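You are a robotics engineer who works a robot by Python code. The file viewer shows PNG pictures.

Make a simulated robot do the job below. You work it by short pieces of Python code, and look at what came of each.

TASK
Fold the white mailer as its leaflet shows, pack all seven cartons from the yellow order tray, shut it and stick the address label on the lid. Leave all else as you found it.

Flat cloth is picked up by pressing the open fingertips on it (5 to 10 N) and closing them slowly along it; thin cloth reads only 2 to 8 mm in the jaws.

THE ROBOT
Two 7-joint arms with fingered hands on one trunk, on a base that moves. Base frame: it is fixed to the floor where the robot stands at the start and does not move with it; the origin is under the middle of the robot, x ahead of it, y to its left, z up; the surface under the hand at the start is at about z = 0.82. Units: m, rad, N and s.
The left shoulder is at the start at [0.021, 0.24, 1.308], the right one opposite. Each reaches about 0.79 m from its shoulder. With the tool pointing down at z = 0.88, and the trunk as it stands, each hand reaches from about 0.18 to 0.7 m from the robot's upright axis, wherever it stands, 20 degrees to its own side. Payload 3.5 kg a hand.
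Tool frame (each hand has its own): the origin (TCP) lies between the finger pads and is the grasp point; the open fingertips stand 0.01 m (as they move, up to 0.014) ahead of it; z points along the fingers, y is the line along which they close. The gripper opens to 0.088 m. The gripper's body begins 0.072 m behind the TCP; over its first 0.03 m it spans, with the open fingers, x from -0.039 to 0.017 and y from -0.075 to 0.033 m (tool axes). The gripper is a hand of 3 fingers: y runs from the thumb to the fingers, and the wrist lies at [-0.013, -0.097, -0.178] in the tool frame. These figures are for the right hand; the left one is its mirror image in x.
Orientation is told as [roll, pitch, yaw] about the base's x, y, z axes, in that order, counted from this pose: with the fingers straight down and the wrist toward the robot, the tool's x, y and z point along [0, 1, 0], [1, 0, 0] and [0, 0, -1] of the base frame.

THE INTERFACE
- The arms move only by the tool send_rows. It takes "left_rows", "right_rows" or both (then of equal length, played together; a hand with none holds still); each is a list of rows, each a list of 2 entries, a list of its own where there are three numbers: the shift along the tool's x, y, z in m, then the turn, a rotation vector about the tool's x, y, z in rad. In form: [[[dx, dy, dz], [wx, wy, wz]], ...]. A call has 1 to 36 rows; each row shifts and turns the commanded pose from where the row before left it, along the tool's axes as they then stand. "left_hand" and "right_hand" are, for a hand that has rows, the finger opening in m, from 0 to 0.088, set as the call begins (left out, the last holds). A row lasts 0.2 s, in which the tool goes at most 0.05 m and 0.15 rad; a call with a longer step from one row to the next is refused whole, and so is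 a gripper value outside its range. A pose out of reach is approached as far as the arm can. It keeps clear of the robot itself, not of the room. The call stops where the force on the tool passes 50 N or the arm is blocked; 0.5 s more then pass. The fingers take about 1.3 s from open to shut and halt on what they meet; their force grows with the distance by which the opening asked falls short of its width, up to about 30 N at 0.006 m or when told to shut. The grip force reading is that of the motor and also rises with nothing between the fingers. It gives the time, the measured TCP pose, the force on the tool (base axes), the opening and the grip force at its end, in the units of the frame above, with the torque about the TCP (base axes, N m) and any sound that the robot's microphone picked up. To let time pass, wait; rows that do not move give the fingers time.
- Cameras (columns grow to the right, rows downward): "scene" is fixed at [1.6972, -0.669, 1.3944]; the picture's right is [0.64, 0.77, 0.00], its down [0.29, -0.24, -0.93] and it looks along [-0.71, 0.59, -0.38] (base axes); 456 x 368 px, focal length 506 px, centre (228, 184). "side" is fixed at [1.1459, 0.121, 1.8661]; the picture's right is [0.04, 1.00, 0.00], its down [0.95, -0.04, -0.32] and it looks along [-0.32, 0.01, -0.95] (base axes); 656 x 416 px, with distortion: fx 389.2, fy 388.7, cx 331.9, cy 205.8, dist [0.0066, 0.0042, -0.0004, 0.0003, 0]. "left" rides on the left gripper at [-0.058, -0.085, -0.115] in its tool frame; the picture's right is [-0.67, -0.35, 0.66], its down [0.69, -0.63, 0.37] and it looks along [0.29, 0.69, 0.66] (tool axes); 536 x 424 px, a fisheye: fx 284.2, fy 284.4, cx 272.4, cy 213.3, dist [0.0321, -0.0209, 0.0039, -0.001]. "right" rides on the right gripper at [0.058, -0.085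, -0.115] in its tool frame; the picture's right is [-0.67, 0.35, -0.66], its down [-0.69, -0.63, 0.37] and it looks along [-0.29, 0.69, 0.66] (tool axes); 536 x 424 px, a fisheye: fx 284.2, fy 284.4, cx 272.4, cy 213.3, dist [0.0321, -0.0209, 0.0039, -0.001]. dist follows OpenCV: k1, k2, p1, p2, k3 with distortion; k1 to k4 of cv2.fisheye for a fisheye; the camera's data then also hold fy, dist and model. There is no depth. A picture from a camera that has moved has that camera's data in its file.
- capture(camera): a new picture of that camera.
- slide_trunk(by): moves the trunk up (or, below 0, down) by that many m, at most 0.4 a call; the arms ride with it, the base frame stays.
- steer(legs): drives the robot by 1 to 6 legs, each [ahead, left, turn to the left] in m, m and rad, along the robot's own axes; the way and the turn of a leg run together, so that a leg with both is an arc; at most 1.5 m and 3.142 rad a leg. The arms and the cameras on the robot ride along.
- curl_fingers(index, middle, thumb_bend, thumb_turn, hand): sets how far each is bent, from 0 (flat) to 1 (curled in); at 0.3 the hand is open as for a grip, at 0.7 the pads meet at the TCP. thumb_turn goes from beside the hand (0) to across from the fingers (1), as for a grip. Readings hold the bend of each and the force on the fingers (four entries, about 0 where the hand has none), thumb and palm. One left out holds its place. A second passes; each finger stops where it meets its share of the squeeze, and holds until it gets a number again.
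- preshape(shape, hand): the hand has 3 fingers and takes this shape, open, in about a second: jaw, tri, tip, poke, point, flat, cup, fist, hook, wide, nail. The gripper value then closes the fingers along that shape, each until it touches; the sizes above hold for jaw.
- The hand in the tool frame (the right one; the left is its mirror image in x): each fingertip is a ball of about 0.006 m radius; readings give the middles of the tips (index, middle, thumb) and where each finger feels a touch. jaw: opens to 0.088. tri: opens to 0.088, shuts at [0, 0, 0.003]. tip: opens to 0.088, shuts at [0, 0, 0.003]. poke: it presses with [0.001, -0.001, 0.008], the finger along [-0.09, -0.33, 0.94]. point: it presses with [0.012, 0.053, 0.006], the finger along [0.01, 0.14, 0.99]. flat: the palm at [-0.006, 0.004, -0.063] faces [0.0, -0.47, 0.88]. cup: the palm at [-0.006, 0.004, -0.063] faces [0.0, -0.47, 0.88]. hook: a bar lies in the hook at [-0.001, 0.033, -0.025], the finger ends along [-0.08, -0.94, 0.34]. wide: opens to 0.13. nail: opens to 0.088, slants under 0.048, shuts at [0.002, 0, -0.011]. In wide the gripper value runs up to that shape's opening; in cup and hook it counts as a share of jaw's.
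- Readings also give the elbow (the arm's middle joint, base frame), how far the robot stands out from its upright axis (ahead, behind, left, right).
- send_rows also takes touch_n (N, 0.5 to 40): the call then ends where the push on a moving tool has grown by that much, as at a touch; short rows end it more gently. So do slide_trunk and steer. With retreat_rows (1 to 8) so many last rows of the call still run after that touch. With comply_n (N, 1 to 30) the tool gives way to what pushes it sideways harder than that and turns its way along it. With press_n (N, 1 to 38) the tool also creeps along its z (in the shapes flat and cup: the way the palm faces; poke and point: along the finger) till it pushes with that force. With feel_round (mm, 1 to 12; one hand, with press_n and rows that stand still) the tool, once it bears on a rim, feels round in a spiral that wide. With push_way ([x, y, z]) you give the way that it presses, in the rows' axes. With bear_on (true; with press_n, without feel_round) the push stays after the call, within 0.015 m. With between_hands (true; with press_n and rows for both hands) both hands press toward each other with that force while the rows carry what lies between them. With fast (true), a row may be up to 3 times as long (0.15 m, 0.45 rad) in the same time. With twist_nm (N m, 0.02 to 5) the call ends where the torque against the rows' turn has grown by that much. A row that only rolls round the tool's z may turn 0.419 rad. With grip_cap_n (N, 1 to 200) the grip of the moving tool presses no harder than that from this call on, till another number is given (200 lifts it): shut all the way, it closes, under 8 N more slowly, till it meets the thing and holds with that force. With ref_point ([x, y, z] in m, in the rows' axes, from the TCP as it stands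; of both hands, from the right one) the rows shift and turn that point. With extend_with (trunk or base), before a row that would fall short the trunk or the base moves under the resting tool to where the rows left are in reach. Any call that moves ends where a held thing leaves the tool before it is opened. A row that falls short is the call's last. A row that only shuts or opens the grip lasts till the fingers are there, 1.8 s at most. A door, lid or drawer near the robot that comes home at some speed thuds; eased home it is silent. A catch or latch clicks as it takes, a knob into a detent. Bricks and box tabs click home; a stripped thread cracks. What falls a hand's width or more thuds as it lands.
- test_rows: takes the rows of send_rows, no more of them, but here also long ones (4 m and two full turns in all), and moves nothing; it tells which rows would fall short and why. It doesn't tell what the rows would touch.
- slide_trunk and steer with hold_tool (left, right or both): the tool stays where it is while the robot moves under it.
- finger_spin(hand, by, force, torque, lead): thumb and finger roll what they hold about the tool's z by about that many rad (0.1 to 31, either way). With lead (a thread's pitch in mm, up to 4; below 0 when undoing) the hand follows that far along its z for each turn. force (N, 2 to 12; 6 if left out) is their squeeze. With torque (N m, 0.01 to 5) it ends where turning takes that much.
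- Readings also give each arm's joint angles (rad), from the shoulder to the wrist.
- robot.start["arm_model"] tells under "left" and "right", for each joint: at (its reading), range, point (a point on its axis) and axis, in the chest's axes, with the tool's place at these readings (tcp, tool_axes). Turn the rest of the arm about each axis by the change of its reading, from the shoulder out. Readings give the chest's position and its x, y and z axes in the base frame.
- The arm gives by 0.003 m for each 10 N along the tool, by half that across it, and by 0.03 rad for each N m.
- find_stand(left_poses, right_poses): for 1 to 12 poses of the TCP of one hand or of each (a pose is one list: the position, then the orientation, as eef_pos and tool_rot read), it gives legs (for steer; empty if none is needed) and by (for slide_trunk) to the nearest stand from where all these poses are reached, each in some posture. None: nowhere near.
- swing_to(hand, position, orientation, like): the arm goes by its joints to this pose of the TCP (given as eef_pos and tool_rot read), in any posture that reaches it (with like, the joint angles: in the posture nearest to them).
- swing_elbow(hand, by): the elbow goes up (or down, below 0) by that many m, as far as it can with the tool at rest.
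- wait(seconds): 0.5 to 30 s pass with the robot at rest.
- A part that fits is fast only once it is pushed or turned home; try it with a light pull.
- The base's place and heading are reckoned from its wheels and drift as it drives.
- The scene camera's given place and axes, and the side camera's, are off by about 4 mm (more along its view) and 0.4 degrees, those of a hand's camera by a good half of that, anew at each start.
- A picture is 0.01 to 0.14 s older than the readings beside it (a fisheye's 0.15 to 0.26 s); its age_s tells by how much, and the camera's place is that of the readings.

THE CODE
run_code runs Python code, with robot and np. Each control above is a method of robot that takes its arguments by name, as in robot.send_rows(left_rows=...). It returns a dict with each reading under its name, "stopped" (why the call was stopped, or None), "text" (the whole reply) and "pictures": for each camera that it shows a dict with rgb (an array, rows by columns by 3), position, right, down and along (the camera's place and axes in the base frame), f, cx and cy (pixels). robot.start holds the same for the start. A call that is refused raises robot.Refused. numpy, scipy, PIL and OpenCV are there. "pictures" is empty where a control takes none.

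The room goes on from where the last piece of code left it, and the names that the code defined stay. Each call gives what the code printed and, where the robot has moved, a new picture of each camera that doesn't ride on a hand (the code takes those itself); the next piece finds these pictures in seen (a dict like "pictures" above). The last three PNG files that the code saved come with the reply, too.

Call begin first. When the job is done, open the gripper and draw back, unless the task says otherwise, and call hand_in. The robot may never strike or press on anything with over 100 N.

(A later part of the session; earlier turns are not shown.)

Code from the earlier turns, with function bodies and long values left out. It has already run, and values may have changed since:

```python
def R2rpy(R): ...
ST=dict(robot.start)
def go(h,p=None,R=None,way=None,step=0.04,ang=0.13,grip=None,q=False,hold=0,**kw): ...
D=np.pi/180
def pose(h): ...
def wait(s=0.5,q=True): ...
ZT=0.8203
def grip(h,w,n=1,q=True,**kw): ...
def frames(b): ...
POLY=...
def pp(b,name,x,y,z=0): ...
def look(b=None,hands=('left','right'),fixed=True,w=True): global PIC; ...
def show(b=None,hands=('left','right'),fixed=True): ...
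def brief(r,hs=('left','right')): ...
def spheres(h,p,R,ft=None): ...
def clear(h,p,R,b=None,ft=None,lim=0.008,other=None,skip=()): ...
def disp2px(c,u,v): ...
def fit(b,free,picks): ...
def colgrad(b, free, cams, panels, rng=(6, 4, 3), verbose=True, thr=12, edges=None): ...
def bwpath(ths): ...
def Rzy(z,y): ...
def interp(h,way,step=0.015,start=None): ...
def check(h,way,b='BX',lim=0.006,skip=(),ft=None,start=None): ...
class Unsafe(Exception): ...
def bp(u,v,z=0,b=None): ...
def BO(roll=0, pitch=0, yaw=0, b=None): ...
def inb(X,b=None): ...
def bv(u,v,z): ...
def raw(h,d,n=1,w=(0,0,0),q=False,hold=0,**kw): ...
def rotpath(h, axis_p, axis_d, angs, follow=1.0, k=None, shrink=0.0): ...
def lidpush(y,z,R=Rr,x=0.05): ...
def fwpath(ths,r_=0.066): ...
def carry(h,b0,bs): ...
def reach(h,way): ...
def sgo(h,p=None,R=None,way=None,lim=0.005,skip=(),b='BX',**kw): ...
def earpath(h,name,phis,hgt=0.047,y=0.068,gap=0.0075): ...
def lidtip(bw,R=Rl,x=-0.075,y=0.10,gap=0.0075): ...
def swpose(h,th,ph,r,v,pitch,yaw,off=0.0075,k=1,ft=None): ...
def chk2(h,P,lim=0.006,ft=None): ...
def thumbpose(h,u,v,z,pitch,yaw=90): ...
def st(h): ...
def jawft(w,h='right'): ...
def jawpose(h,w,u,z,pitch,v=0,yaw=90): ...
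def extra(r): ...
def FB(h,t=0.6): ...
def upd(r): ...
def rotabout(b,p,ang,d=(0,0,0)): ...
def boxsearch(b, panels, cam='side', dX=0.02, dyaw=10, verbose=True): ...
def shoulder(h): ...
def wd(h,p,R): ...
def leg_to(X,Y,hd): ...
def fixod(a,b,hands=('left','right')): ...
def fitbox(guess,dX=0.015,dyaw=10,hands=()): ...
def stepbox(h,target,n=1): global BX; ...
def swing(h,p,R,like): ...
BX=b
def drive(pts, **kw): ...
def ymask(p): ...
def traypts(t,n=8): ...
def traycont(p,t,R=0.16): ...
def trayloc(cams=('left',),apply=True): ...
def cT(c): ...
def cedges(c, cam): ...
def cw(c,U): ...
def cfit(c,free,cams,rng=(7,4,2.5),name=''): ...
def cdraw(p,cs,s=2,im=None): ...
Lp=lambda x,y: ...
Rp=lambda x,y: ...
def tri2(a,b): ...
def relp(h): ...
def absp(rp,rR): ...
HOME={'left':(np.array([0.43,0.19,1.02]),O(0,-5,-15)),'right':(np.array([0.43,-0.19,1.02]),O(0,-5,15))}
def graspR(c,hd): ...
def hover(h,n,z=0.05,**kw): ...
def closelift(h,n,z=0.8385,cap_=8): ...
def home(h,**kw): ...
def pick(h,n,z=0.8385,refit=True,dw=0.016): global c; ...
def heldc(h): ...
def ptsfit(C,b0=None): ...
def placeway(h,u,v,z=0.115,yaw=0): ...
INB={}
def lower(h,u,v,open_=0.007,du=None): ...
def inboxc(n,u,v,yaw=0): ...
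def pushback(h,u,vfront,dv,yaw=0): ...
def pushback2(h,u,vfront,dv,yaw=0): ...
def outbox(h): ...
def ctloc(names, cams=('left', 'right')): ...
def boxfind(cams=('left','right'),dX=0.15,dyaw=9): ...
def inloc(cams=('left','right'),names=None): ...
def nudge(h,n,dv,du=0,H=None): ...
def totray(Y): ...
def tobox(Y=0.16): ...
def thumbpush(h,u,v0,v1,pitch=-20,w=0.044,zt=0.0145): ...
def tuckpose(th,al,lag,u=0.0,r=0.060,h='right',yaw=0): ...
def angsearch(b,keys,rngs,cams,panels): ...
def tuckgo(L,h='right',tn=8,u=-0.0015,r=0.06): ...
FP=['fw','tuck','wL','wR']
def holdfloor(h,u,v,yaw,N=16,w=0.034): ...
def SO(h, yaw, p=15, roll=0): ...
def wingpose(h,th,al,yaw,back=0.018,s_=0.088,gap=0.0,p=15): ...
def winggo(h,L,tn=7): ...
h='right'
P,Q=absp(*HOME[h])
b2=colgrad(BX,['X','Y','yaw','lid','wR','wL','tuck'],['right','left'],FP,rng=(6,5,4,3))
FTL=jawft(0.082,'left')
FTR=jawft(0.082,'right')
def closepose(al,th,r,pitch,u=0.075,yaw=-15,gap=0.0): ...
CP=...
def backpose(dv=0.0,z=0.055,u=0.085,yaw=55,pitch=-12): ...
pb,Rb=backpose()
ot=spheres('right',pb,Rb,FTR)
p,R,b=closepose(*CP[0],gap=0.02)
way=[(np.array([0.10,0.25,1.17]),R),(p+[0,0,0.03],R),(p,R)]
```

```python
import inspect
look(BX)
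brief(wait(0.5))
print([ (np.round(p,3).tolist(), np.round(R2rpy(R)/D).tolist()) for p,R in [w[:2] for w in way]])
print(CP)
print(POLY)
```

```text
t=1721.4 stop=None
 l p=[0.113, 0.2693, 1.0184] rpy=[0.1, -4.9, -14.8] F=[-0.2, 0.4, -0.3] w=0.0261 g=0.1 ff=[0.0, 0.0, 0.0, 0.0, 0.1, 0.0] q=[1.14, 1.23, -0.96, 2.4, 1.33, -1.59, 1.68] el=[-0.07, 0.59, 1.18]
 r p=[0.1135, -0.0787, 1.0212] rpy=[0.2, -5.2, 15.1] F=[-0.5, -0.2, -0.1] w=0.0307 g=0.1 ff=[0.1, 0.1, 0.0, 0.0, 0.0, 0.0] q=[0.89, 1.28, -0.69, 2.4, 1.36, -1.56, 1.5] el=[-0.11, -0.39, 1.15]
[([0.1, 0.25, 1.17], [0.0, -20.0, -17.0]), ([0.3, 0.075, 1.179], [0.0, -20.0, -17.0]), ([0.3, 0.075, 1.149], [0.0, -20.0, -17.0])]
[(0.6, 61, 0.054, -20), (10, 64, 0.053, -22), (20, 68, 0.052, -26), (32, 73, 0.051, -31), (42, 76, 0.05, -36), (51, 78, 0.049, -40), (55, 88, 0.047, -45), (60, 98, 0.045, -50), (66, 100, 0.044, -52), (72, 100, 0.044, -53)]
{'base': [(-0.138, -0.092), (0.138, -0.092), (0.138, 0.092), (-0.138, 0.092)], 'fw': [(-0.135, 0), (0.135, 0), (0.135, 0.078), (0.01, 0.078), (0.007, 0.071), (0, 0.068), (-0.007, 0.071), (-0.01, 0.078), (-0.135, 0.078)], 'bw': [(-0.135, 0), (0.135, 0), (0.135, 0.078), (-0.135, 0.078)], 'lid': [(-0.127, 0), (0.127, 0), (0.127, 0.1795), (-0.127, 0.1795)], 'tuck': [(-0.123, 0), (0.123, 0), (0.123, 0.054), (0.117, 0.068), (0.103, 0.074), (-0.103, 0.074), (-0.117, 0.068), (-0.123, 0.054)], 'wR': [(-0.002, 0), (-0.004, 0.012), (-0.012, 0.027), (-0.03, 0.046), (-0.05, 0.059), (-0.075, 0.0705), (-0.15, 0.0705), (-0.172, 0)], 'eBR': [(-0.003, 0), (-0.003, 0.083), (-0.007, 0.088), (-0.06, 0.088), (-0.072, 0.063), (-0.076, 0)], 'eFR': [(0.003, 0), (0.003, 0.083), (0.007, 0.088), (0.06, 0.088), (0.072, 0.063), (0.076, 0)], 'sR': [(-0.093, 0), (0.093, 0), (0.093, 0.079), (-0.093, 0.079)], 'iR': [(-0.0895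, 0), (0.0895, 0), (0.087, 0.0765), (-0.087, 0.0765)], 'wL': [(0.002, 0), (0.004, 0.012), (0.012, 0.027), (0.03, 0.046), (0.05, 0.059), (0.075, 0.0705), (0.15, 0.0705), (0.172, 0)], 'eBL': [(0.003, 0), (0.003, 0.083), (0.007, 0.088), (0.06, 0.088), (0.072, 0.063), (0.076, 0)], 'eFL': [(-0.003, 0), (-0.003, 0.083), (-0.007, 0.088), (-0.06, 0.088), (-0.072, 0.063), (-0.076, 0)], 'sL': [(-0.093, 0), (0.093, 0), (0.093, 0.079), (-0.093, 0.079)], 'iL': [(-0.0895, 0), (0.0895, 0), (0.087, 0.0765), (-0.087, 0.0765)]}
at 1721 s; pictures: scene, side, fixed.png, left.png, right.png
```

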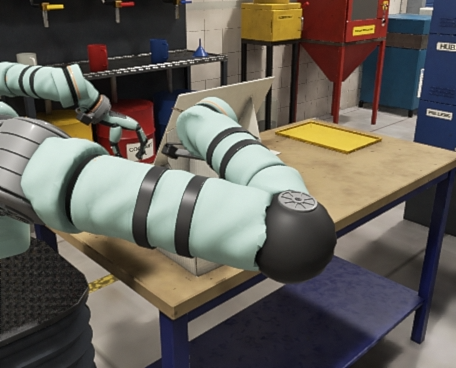

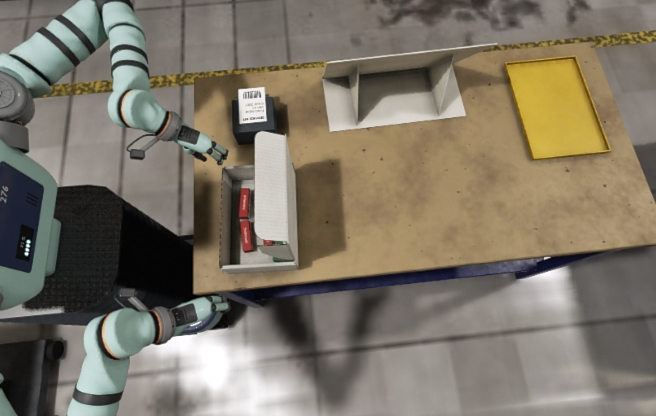

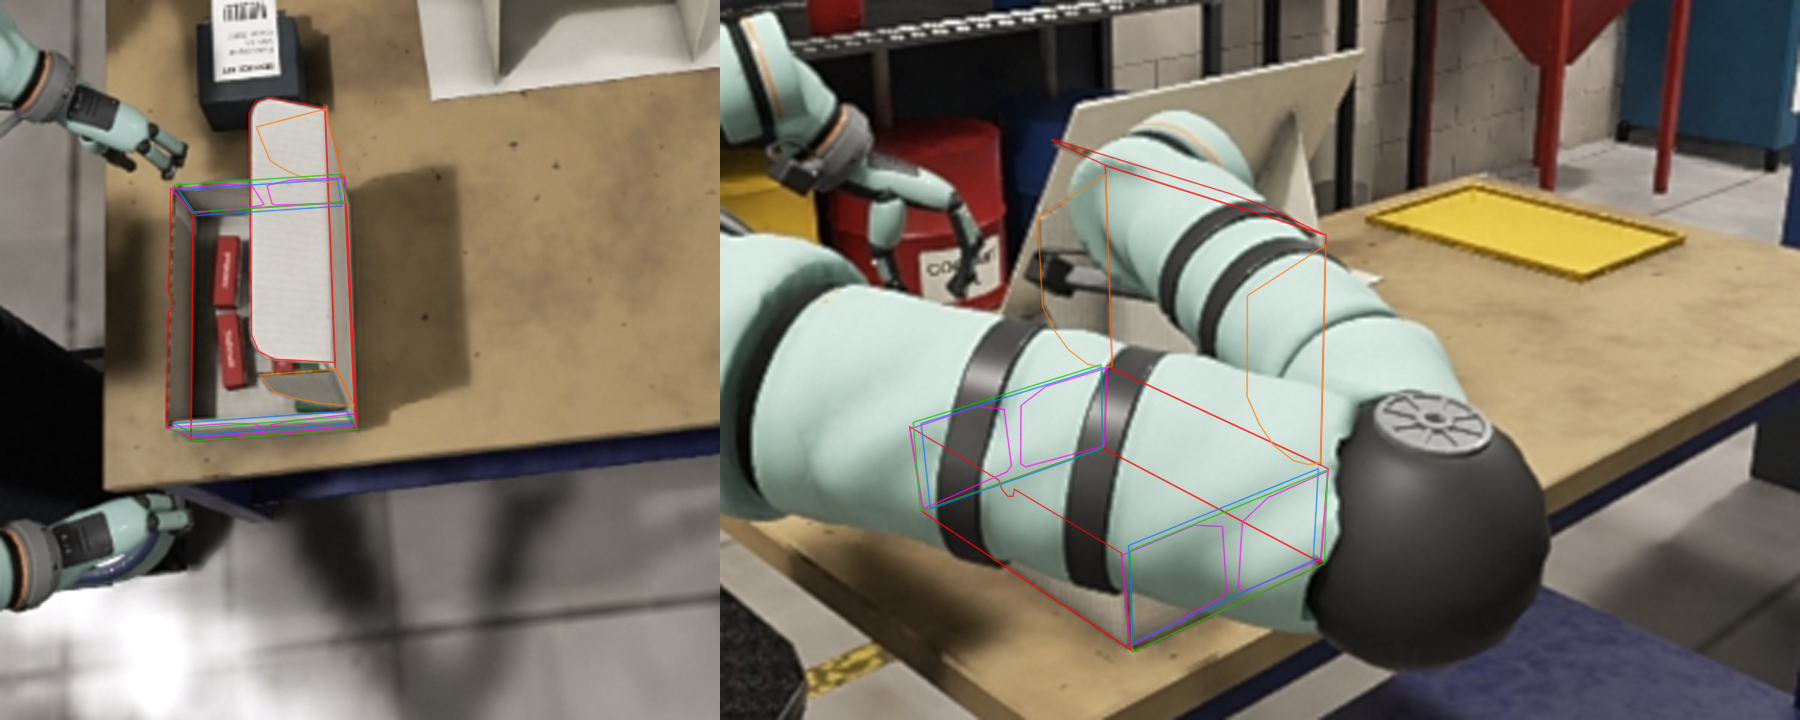

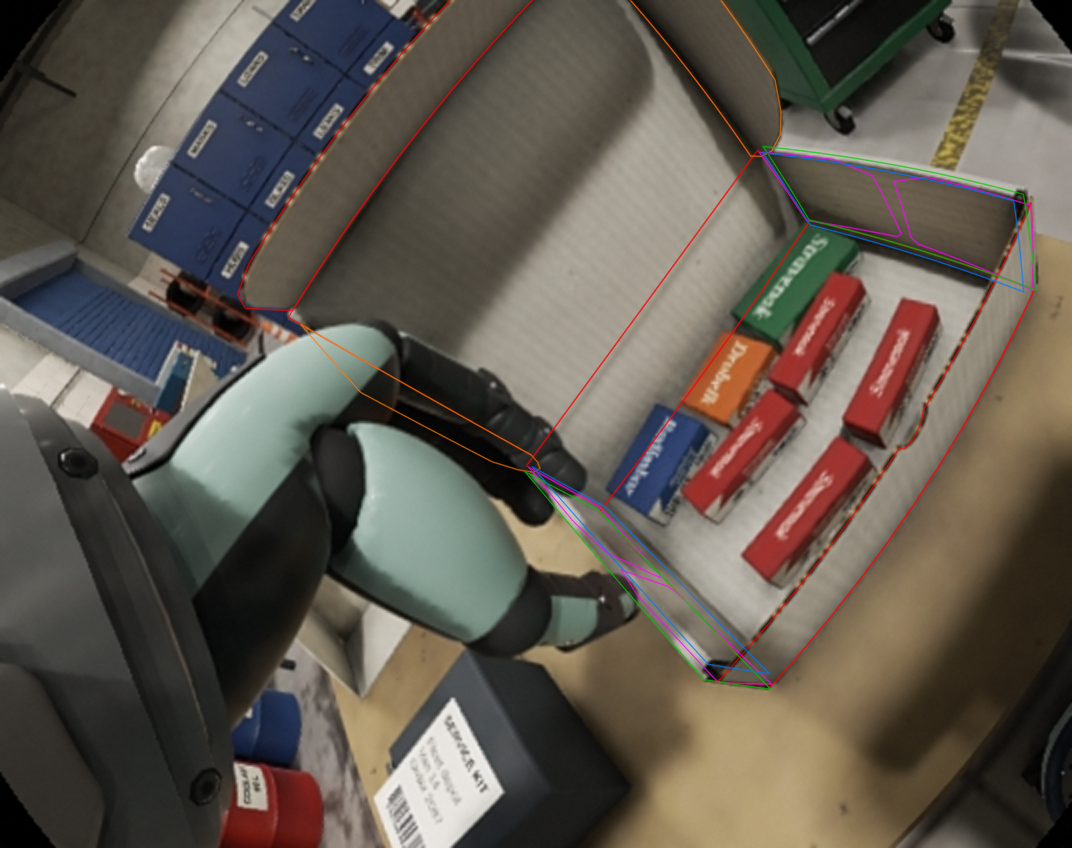

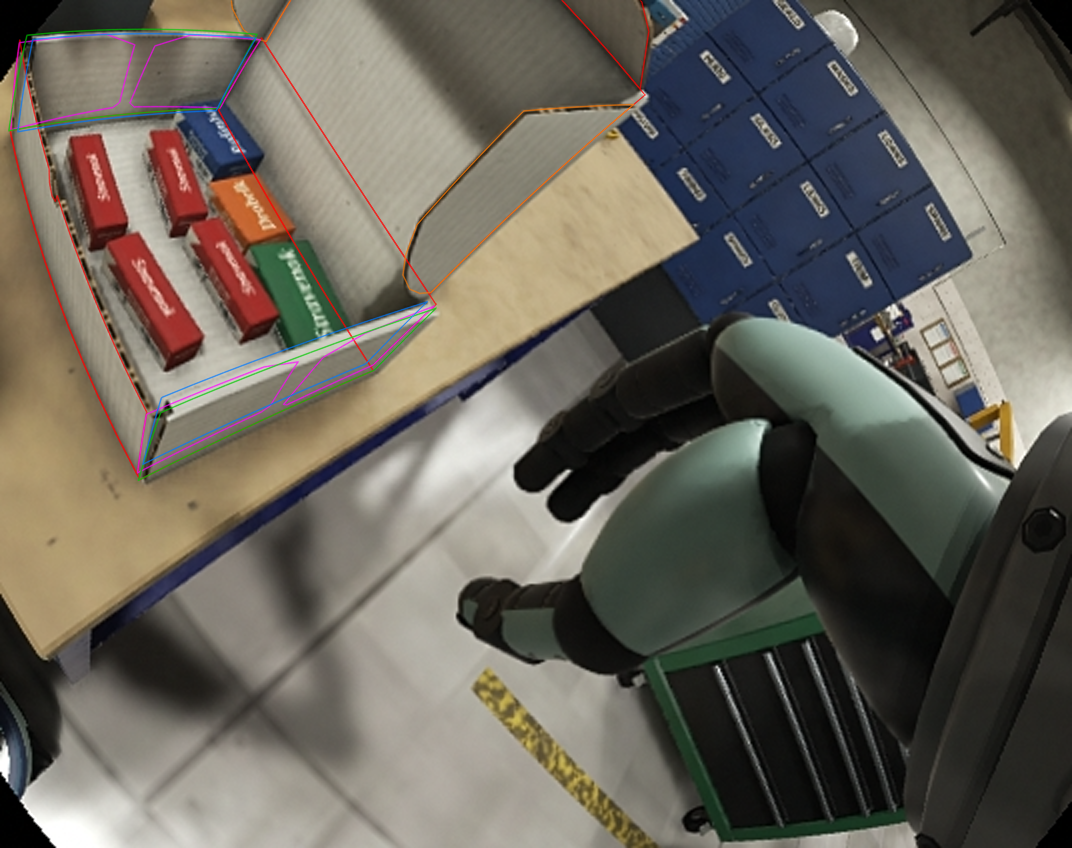

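```python
grip('left',0.088)
print(ST['left_fingertips'],FTL)
sgo('left',way=way)
look(BX)
```

```text
[[-0.0045, 0.0498, 0.0014], [0.0092, 0.0504, 0.0035], [-0.0001, -0.0501, 0.0009]] [[-0.005, 0.047, 0.003], [0.009, 0.047, 0.003], [0, -0.0475, 0.0025]]
t=1725.4 stop=None
 l p=[0.2988, 0.0739, 1.1501] rpy=[0.2, -20.1, -17.3] F=[0.6, -0.3, -0.2] w=0.0859 g=0.0 ff=[0.0, 0.0, 0.1, 0.0, 0.0, 0.0] q=[1.6, 0.54, -1.0, 1.5, 1.16, -1.49, 1.43] el=[0.04, 0.38, 1.21]
at 1726 s; pictures: scene, side, fixed.png, left.png, right.png
```

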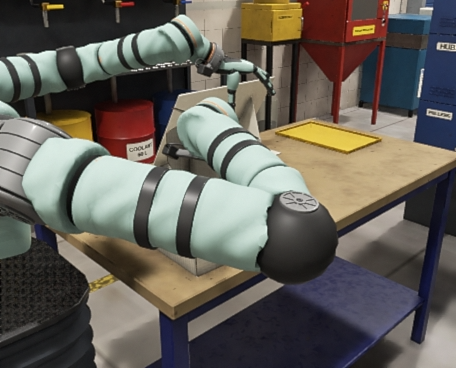

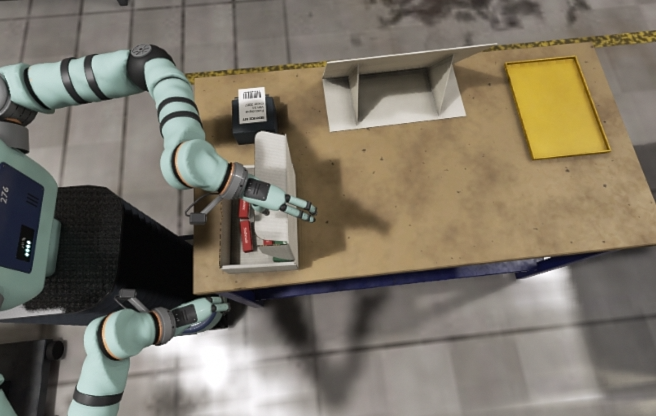

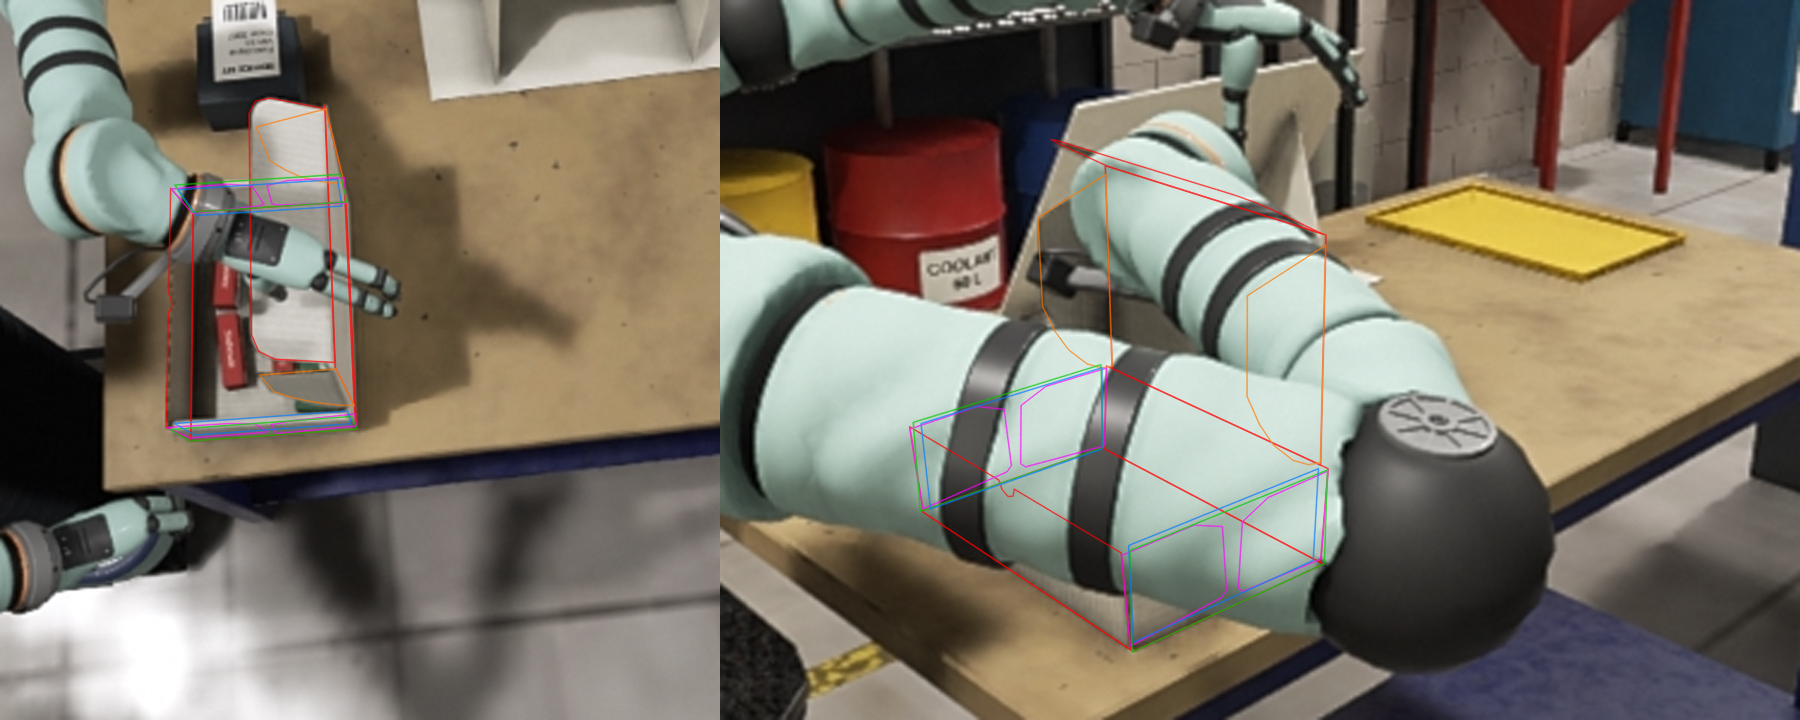

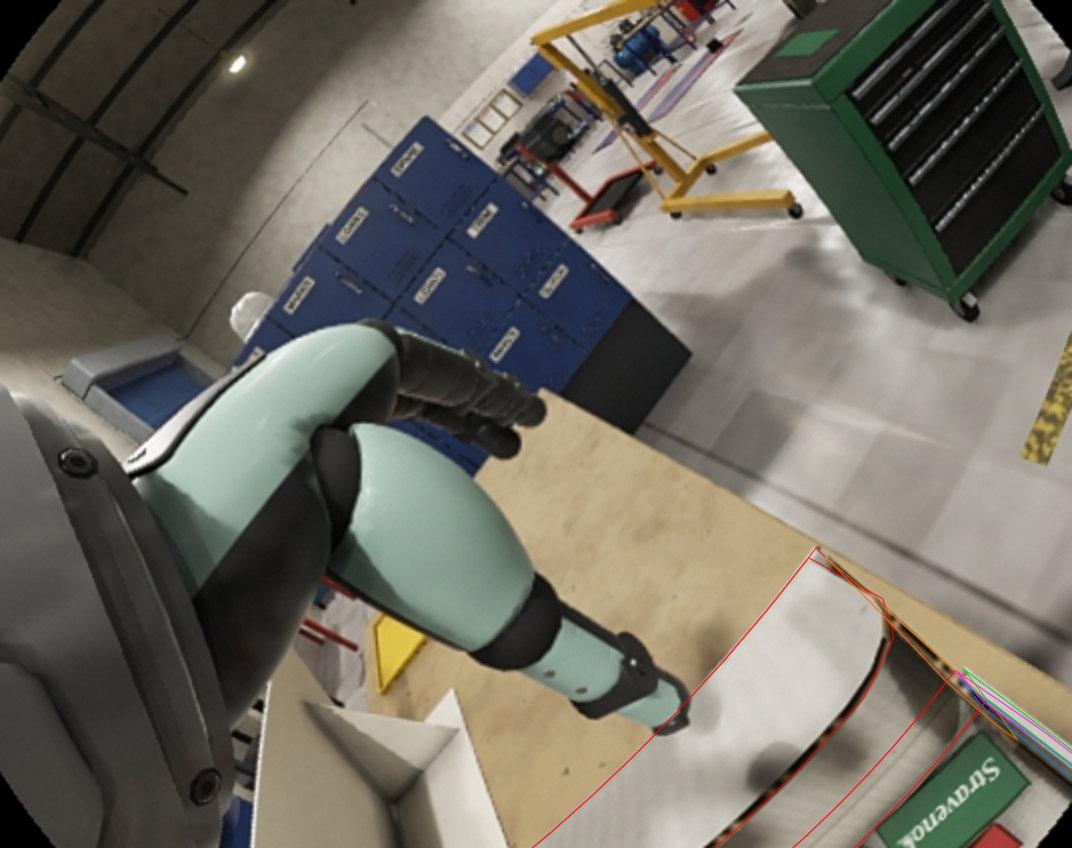

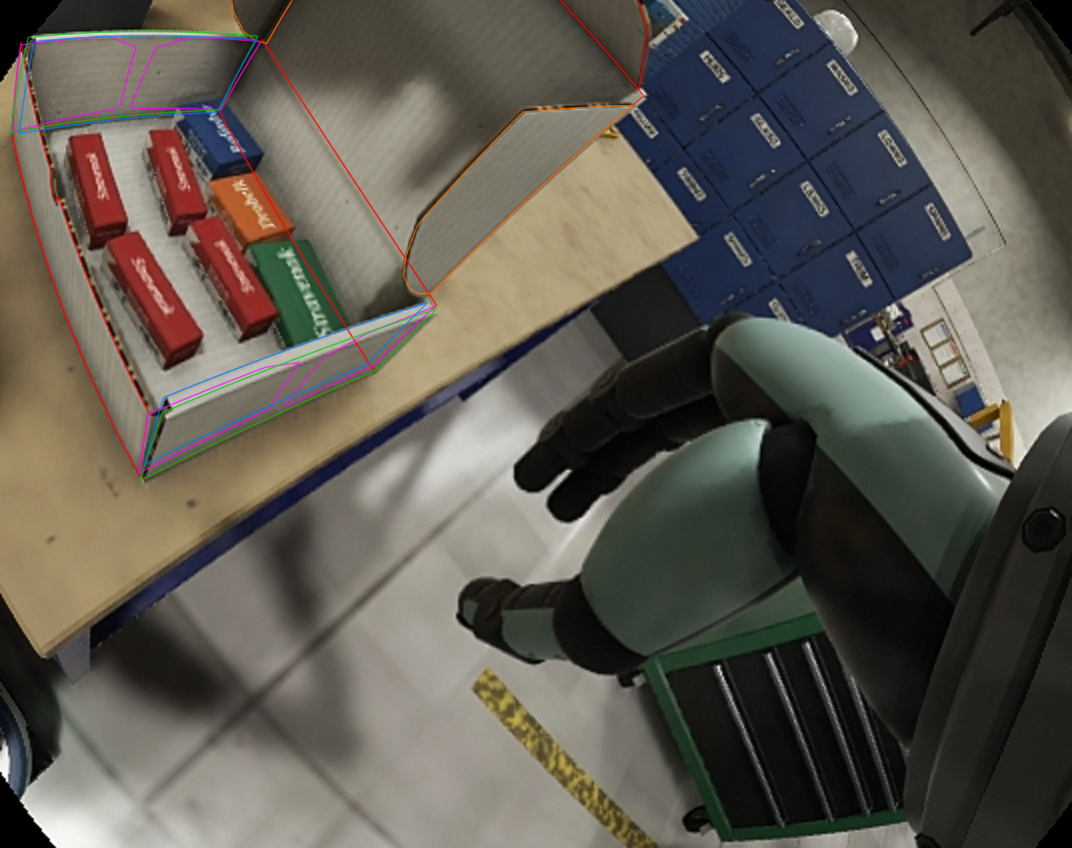

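```python
FTL=[list(x) for x in ST['left_fingertips']]
print('F0',FB('left'))
def fitlid(cams=('left','right'),al=None,th=None,da=14,dt=24):
    global BX
    b=dict(BX)
    if al is not None: b['lid']=al+(90-BX['bw'])
    if th is not None: b['tuck']=th
    return b
p,R,b=closepose(*CP[0]); go('left',p,R,step=0.004,q=True); print('F',FB('left'),ST['left_touch'])
for c in CP[1:3]:
    p,R,b=closepose(*c); r=go('left',p,R,step=0.005,ang=0.05,q=True,touch_n=10); print(c,r['stopped'],'F',FB('left'),ST['left_touch'])
look(b)
```

```text
F0 [ 0.2 -0.3 -0.1]
F [-0.2 -0.2  0.1] [None, None, [-0.0029, -0.0226, 0.01]]
(10, 64, 0.053, -22) None F [-0.1  0.2  0.7] [None, None, [-0.0028, -0.0568, 0.0064]]
(20, 68, 0.052, -26) None F [0.3 0.3 0.9] [None, None, [-0.0038, -0.0487, 0.0081]]
at 1735 s; pictures: scene, side, fixed.png, left.png, right.png
```

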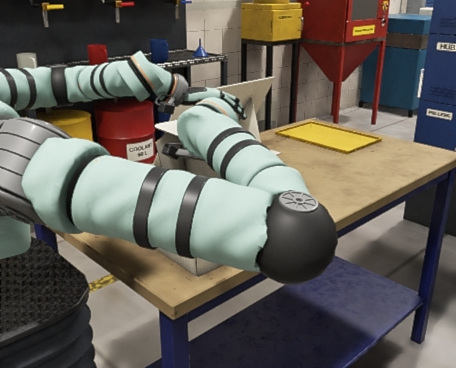

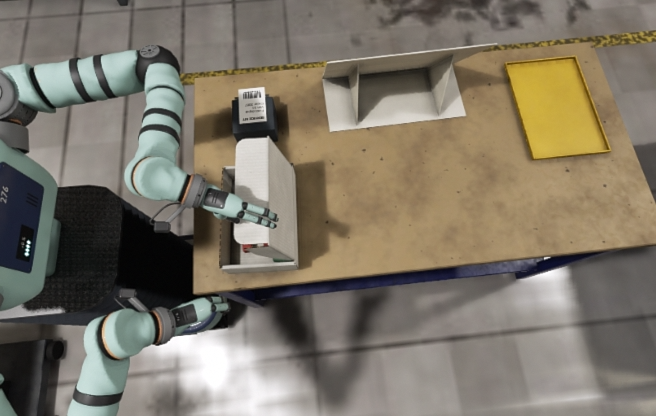

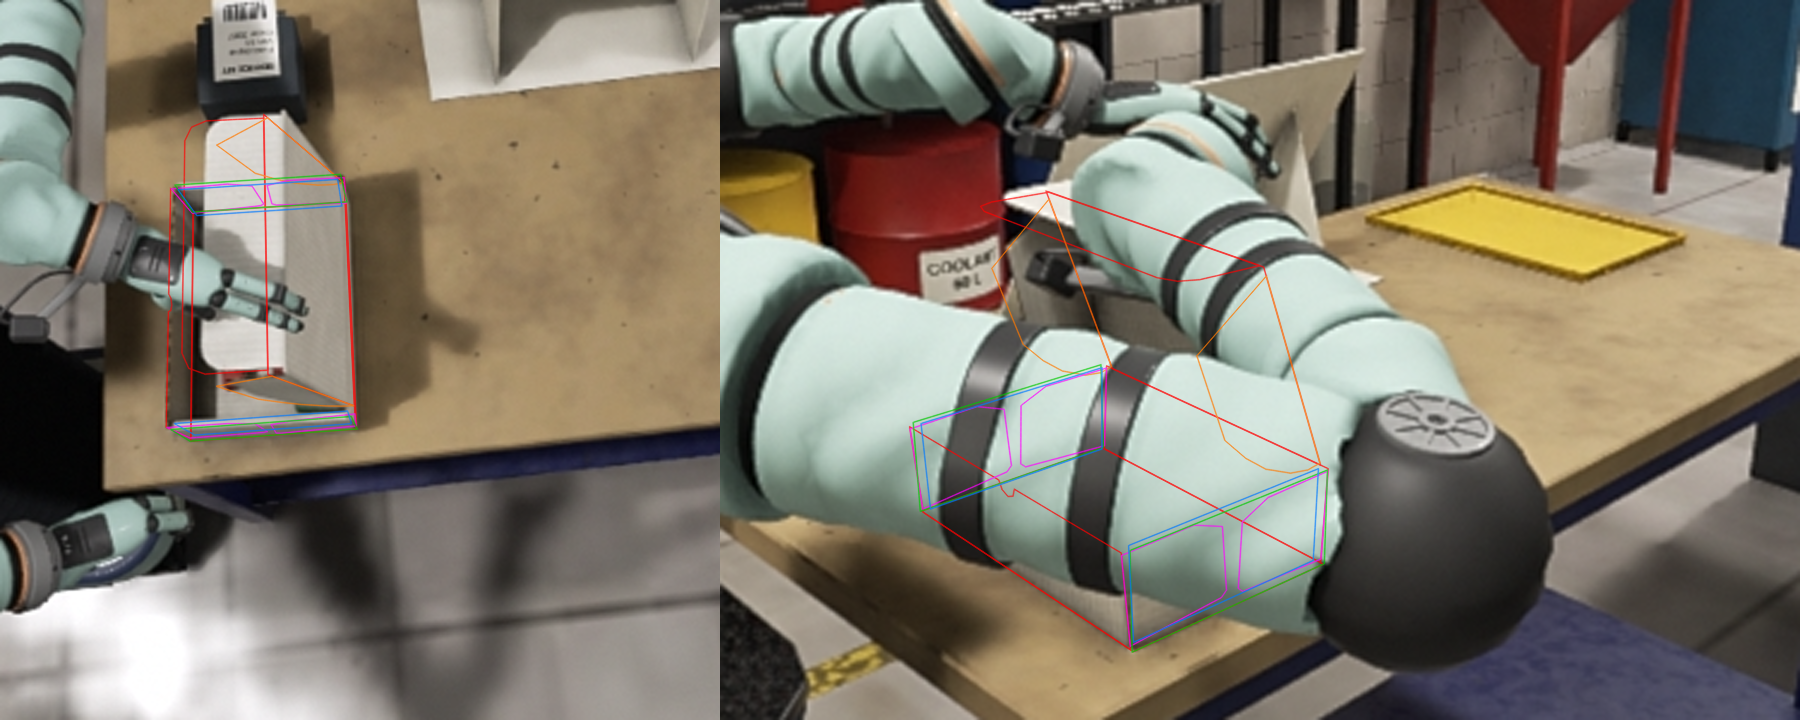

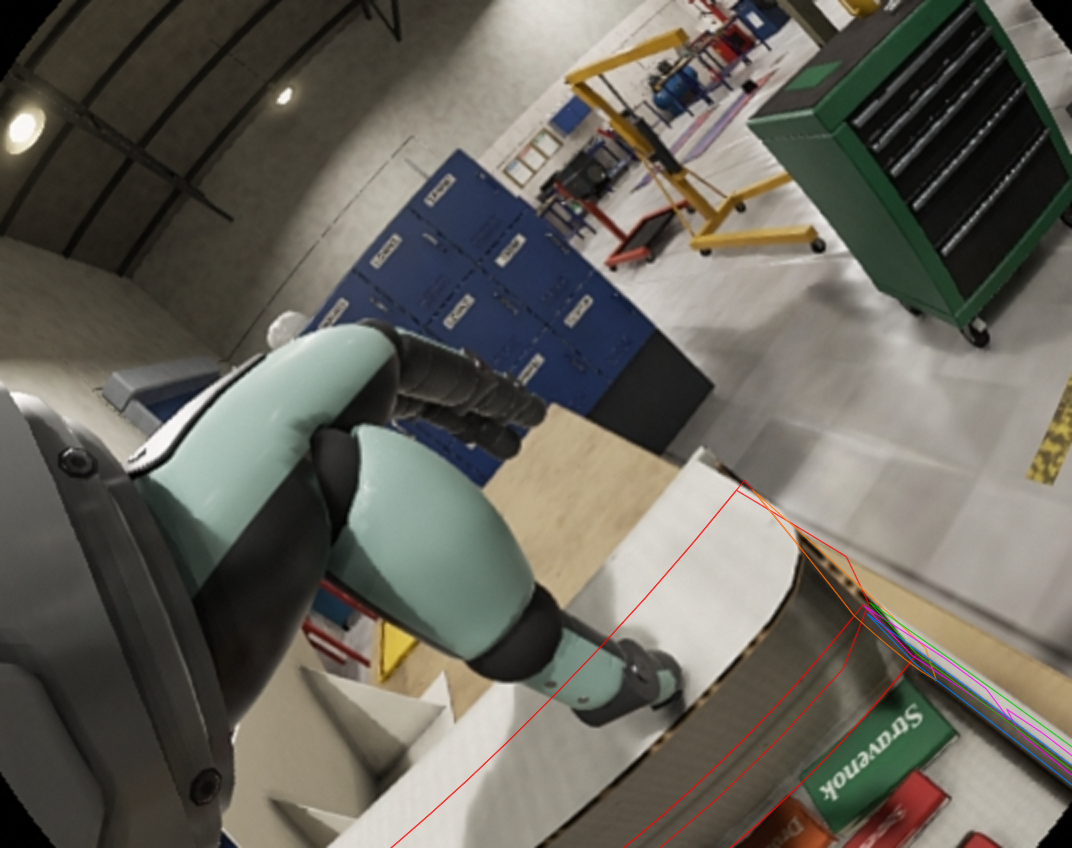

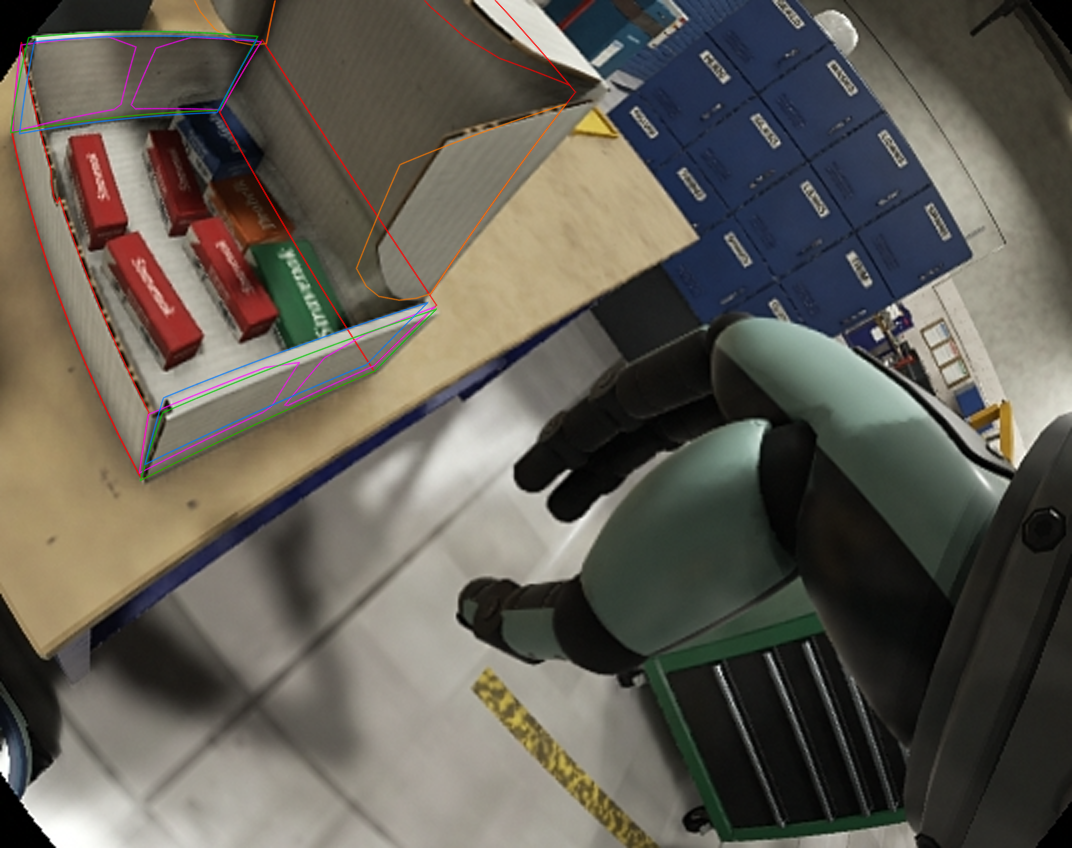

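```python
def fitl(b,dl=10,dt=16,cams=('left','right','side')):
    b2=angsearch(b,['lid','tuck'],[np.arange(b['lid']-dl,b['lid']+dl+.1,1.0),np.arange(b['tuck']-dt,b['tuck']+dt+.1,2.0)],list(cams),['tuck','wR','wL'])
    b2=colgrad(b2,['lid','tuck','wR'],list(cams),['tuck','wR'],rng=(4,3))
    return b2
def thumb_on(b,h='left',k=2):
    p,R=pose(h); T=p+R@np.array(ST[h+'_fingertips'][k]); return np.round((np.linalg.inv(frames(b)['tuck'])@np.r_[T,1])[:3],4), inb(T)
b2=fitl(b)
print(thumb_on(b2)); print(FB('left',2.0))
show(b2)
```

```text
[(np.float64(193.8), [16.52800557925086, 76.0]), (np.float64(183.5), [17.52800557925086, 72.0]), (np.float64(176.8), [16.52800557925086, 78.0])]
{'lid': 16.9, 'tuck': 74.4, 'wR': 93.3} n [54, 49, 76] med 0.5
(array([ 0.0762,  0.0688, -0.0079]), array([ 0.0762, -0.0132,  0.2645]))
[-0.2  0.4  1.4]
at 1739 s; pictures: scene, side, fixed.png, left.png, right.png
```

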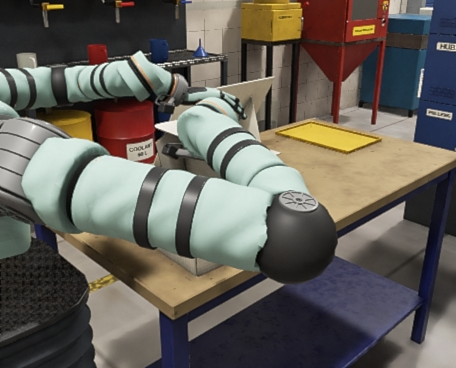

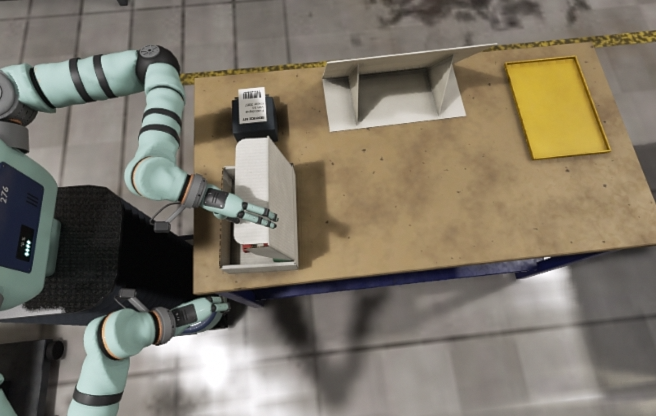

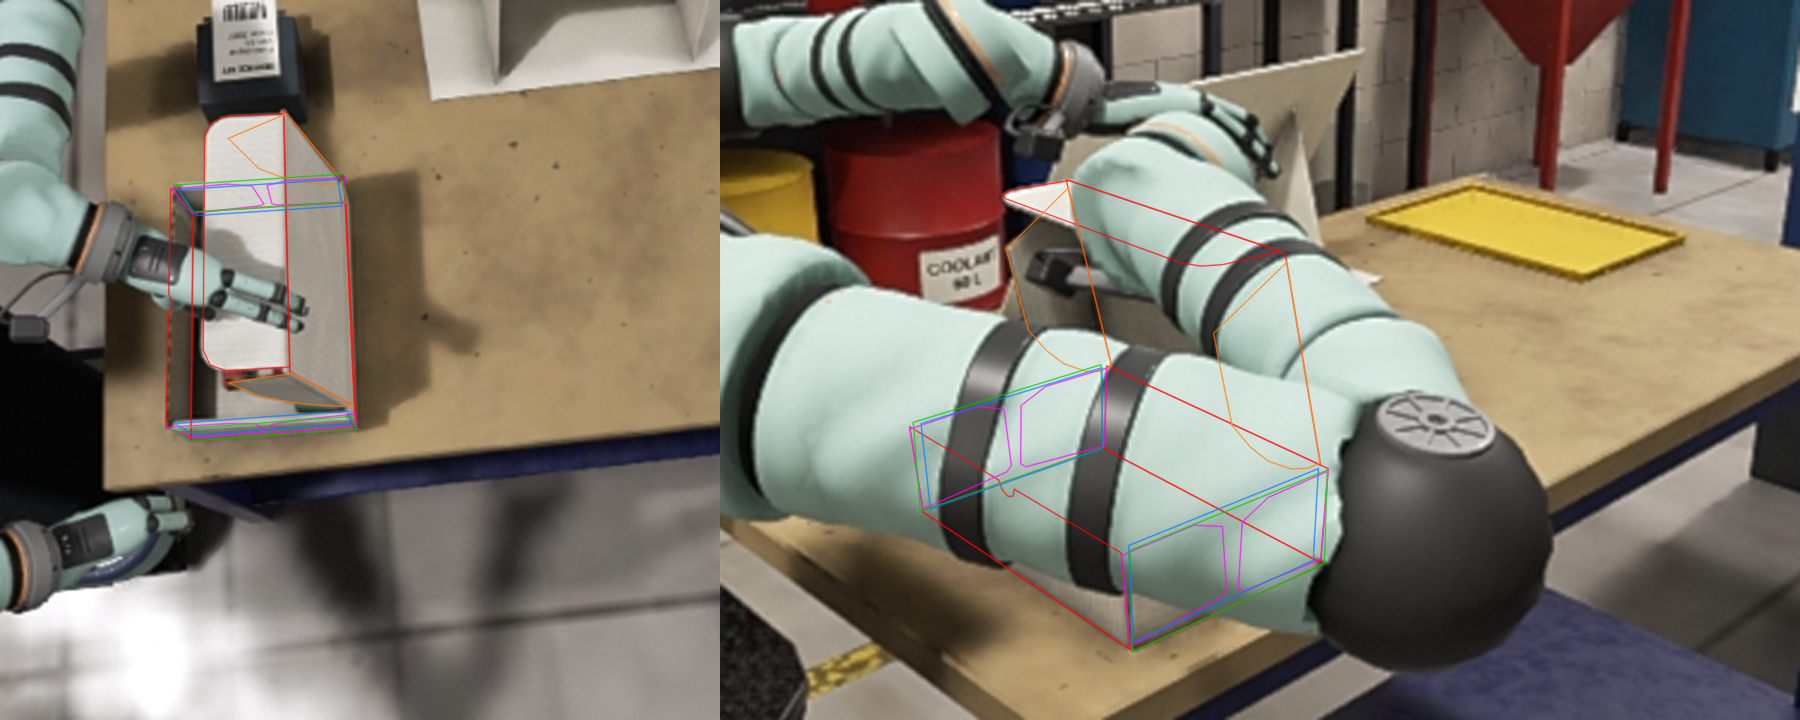

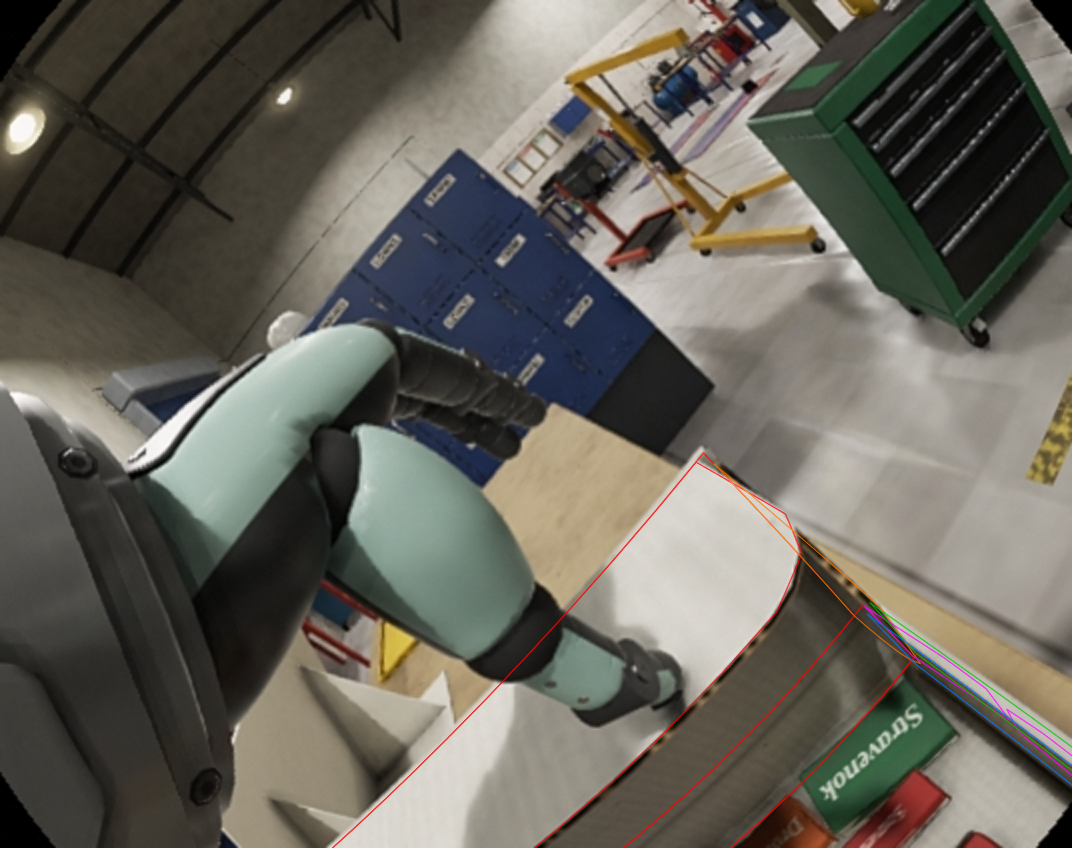

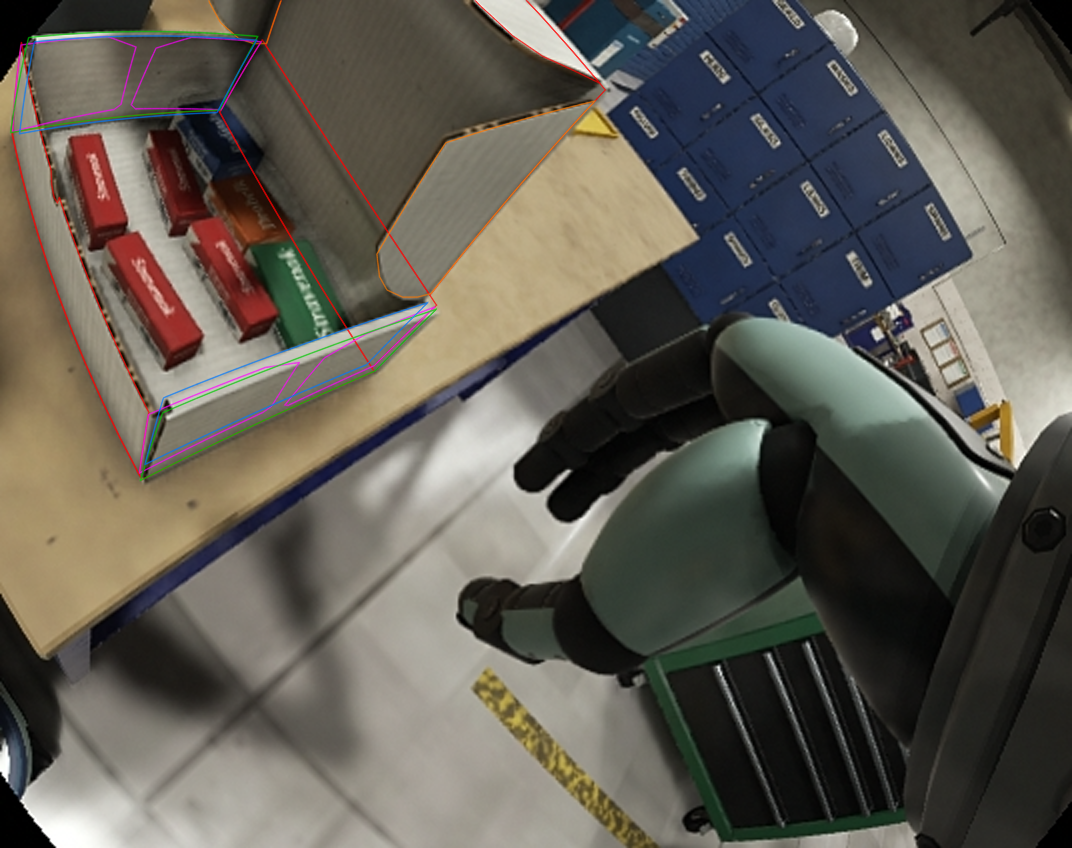

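```python
w2=[closepose(7,68,0.066,-23)[:2],closepose(2,62,0.062,-20)[:2],closepose(2,61,0.06,-20,gap=0.015)[:2]]
go('left',way=w2,step=0.005,ang=0.05,q=True)
print(FB('left',1.5))
look(BX)
b2=fitl(dict(BX,lid=7,tuck=62),dl=6,dt=6); print(thumb_on(b2))
show(b2,hands=('right',))
```

```text
[-0.1 -0.1  0.1]
[(np.float64(138.9), [8.0, 68.0]), (np.float64(132.4), [8.0, 66.0]), (np.float64(131.3), [9.0, 64.0])]
{'lid': 8.6, 'tuck': 66.1, 'wR': 92.8} n [46, 49, 76] med 0.67
(array([ 0.0744,  0.0456, -0.0353]), array([0.0744, 0.0492, 0.3063]))
at 1747 s; pictures: scene, side, left.png, fixed.png, right.png
```

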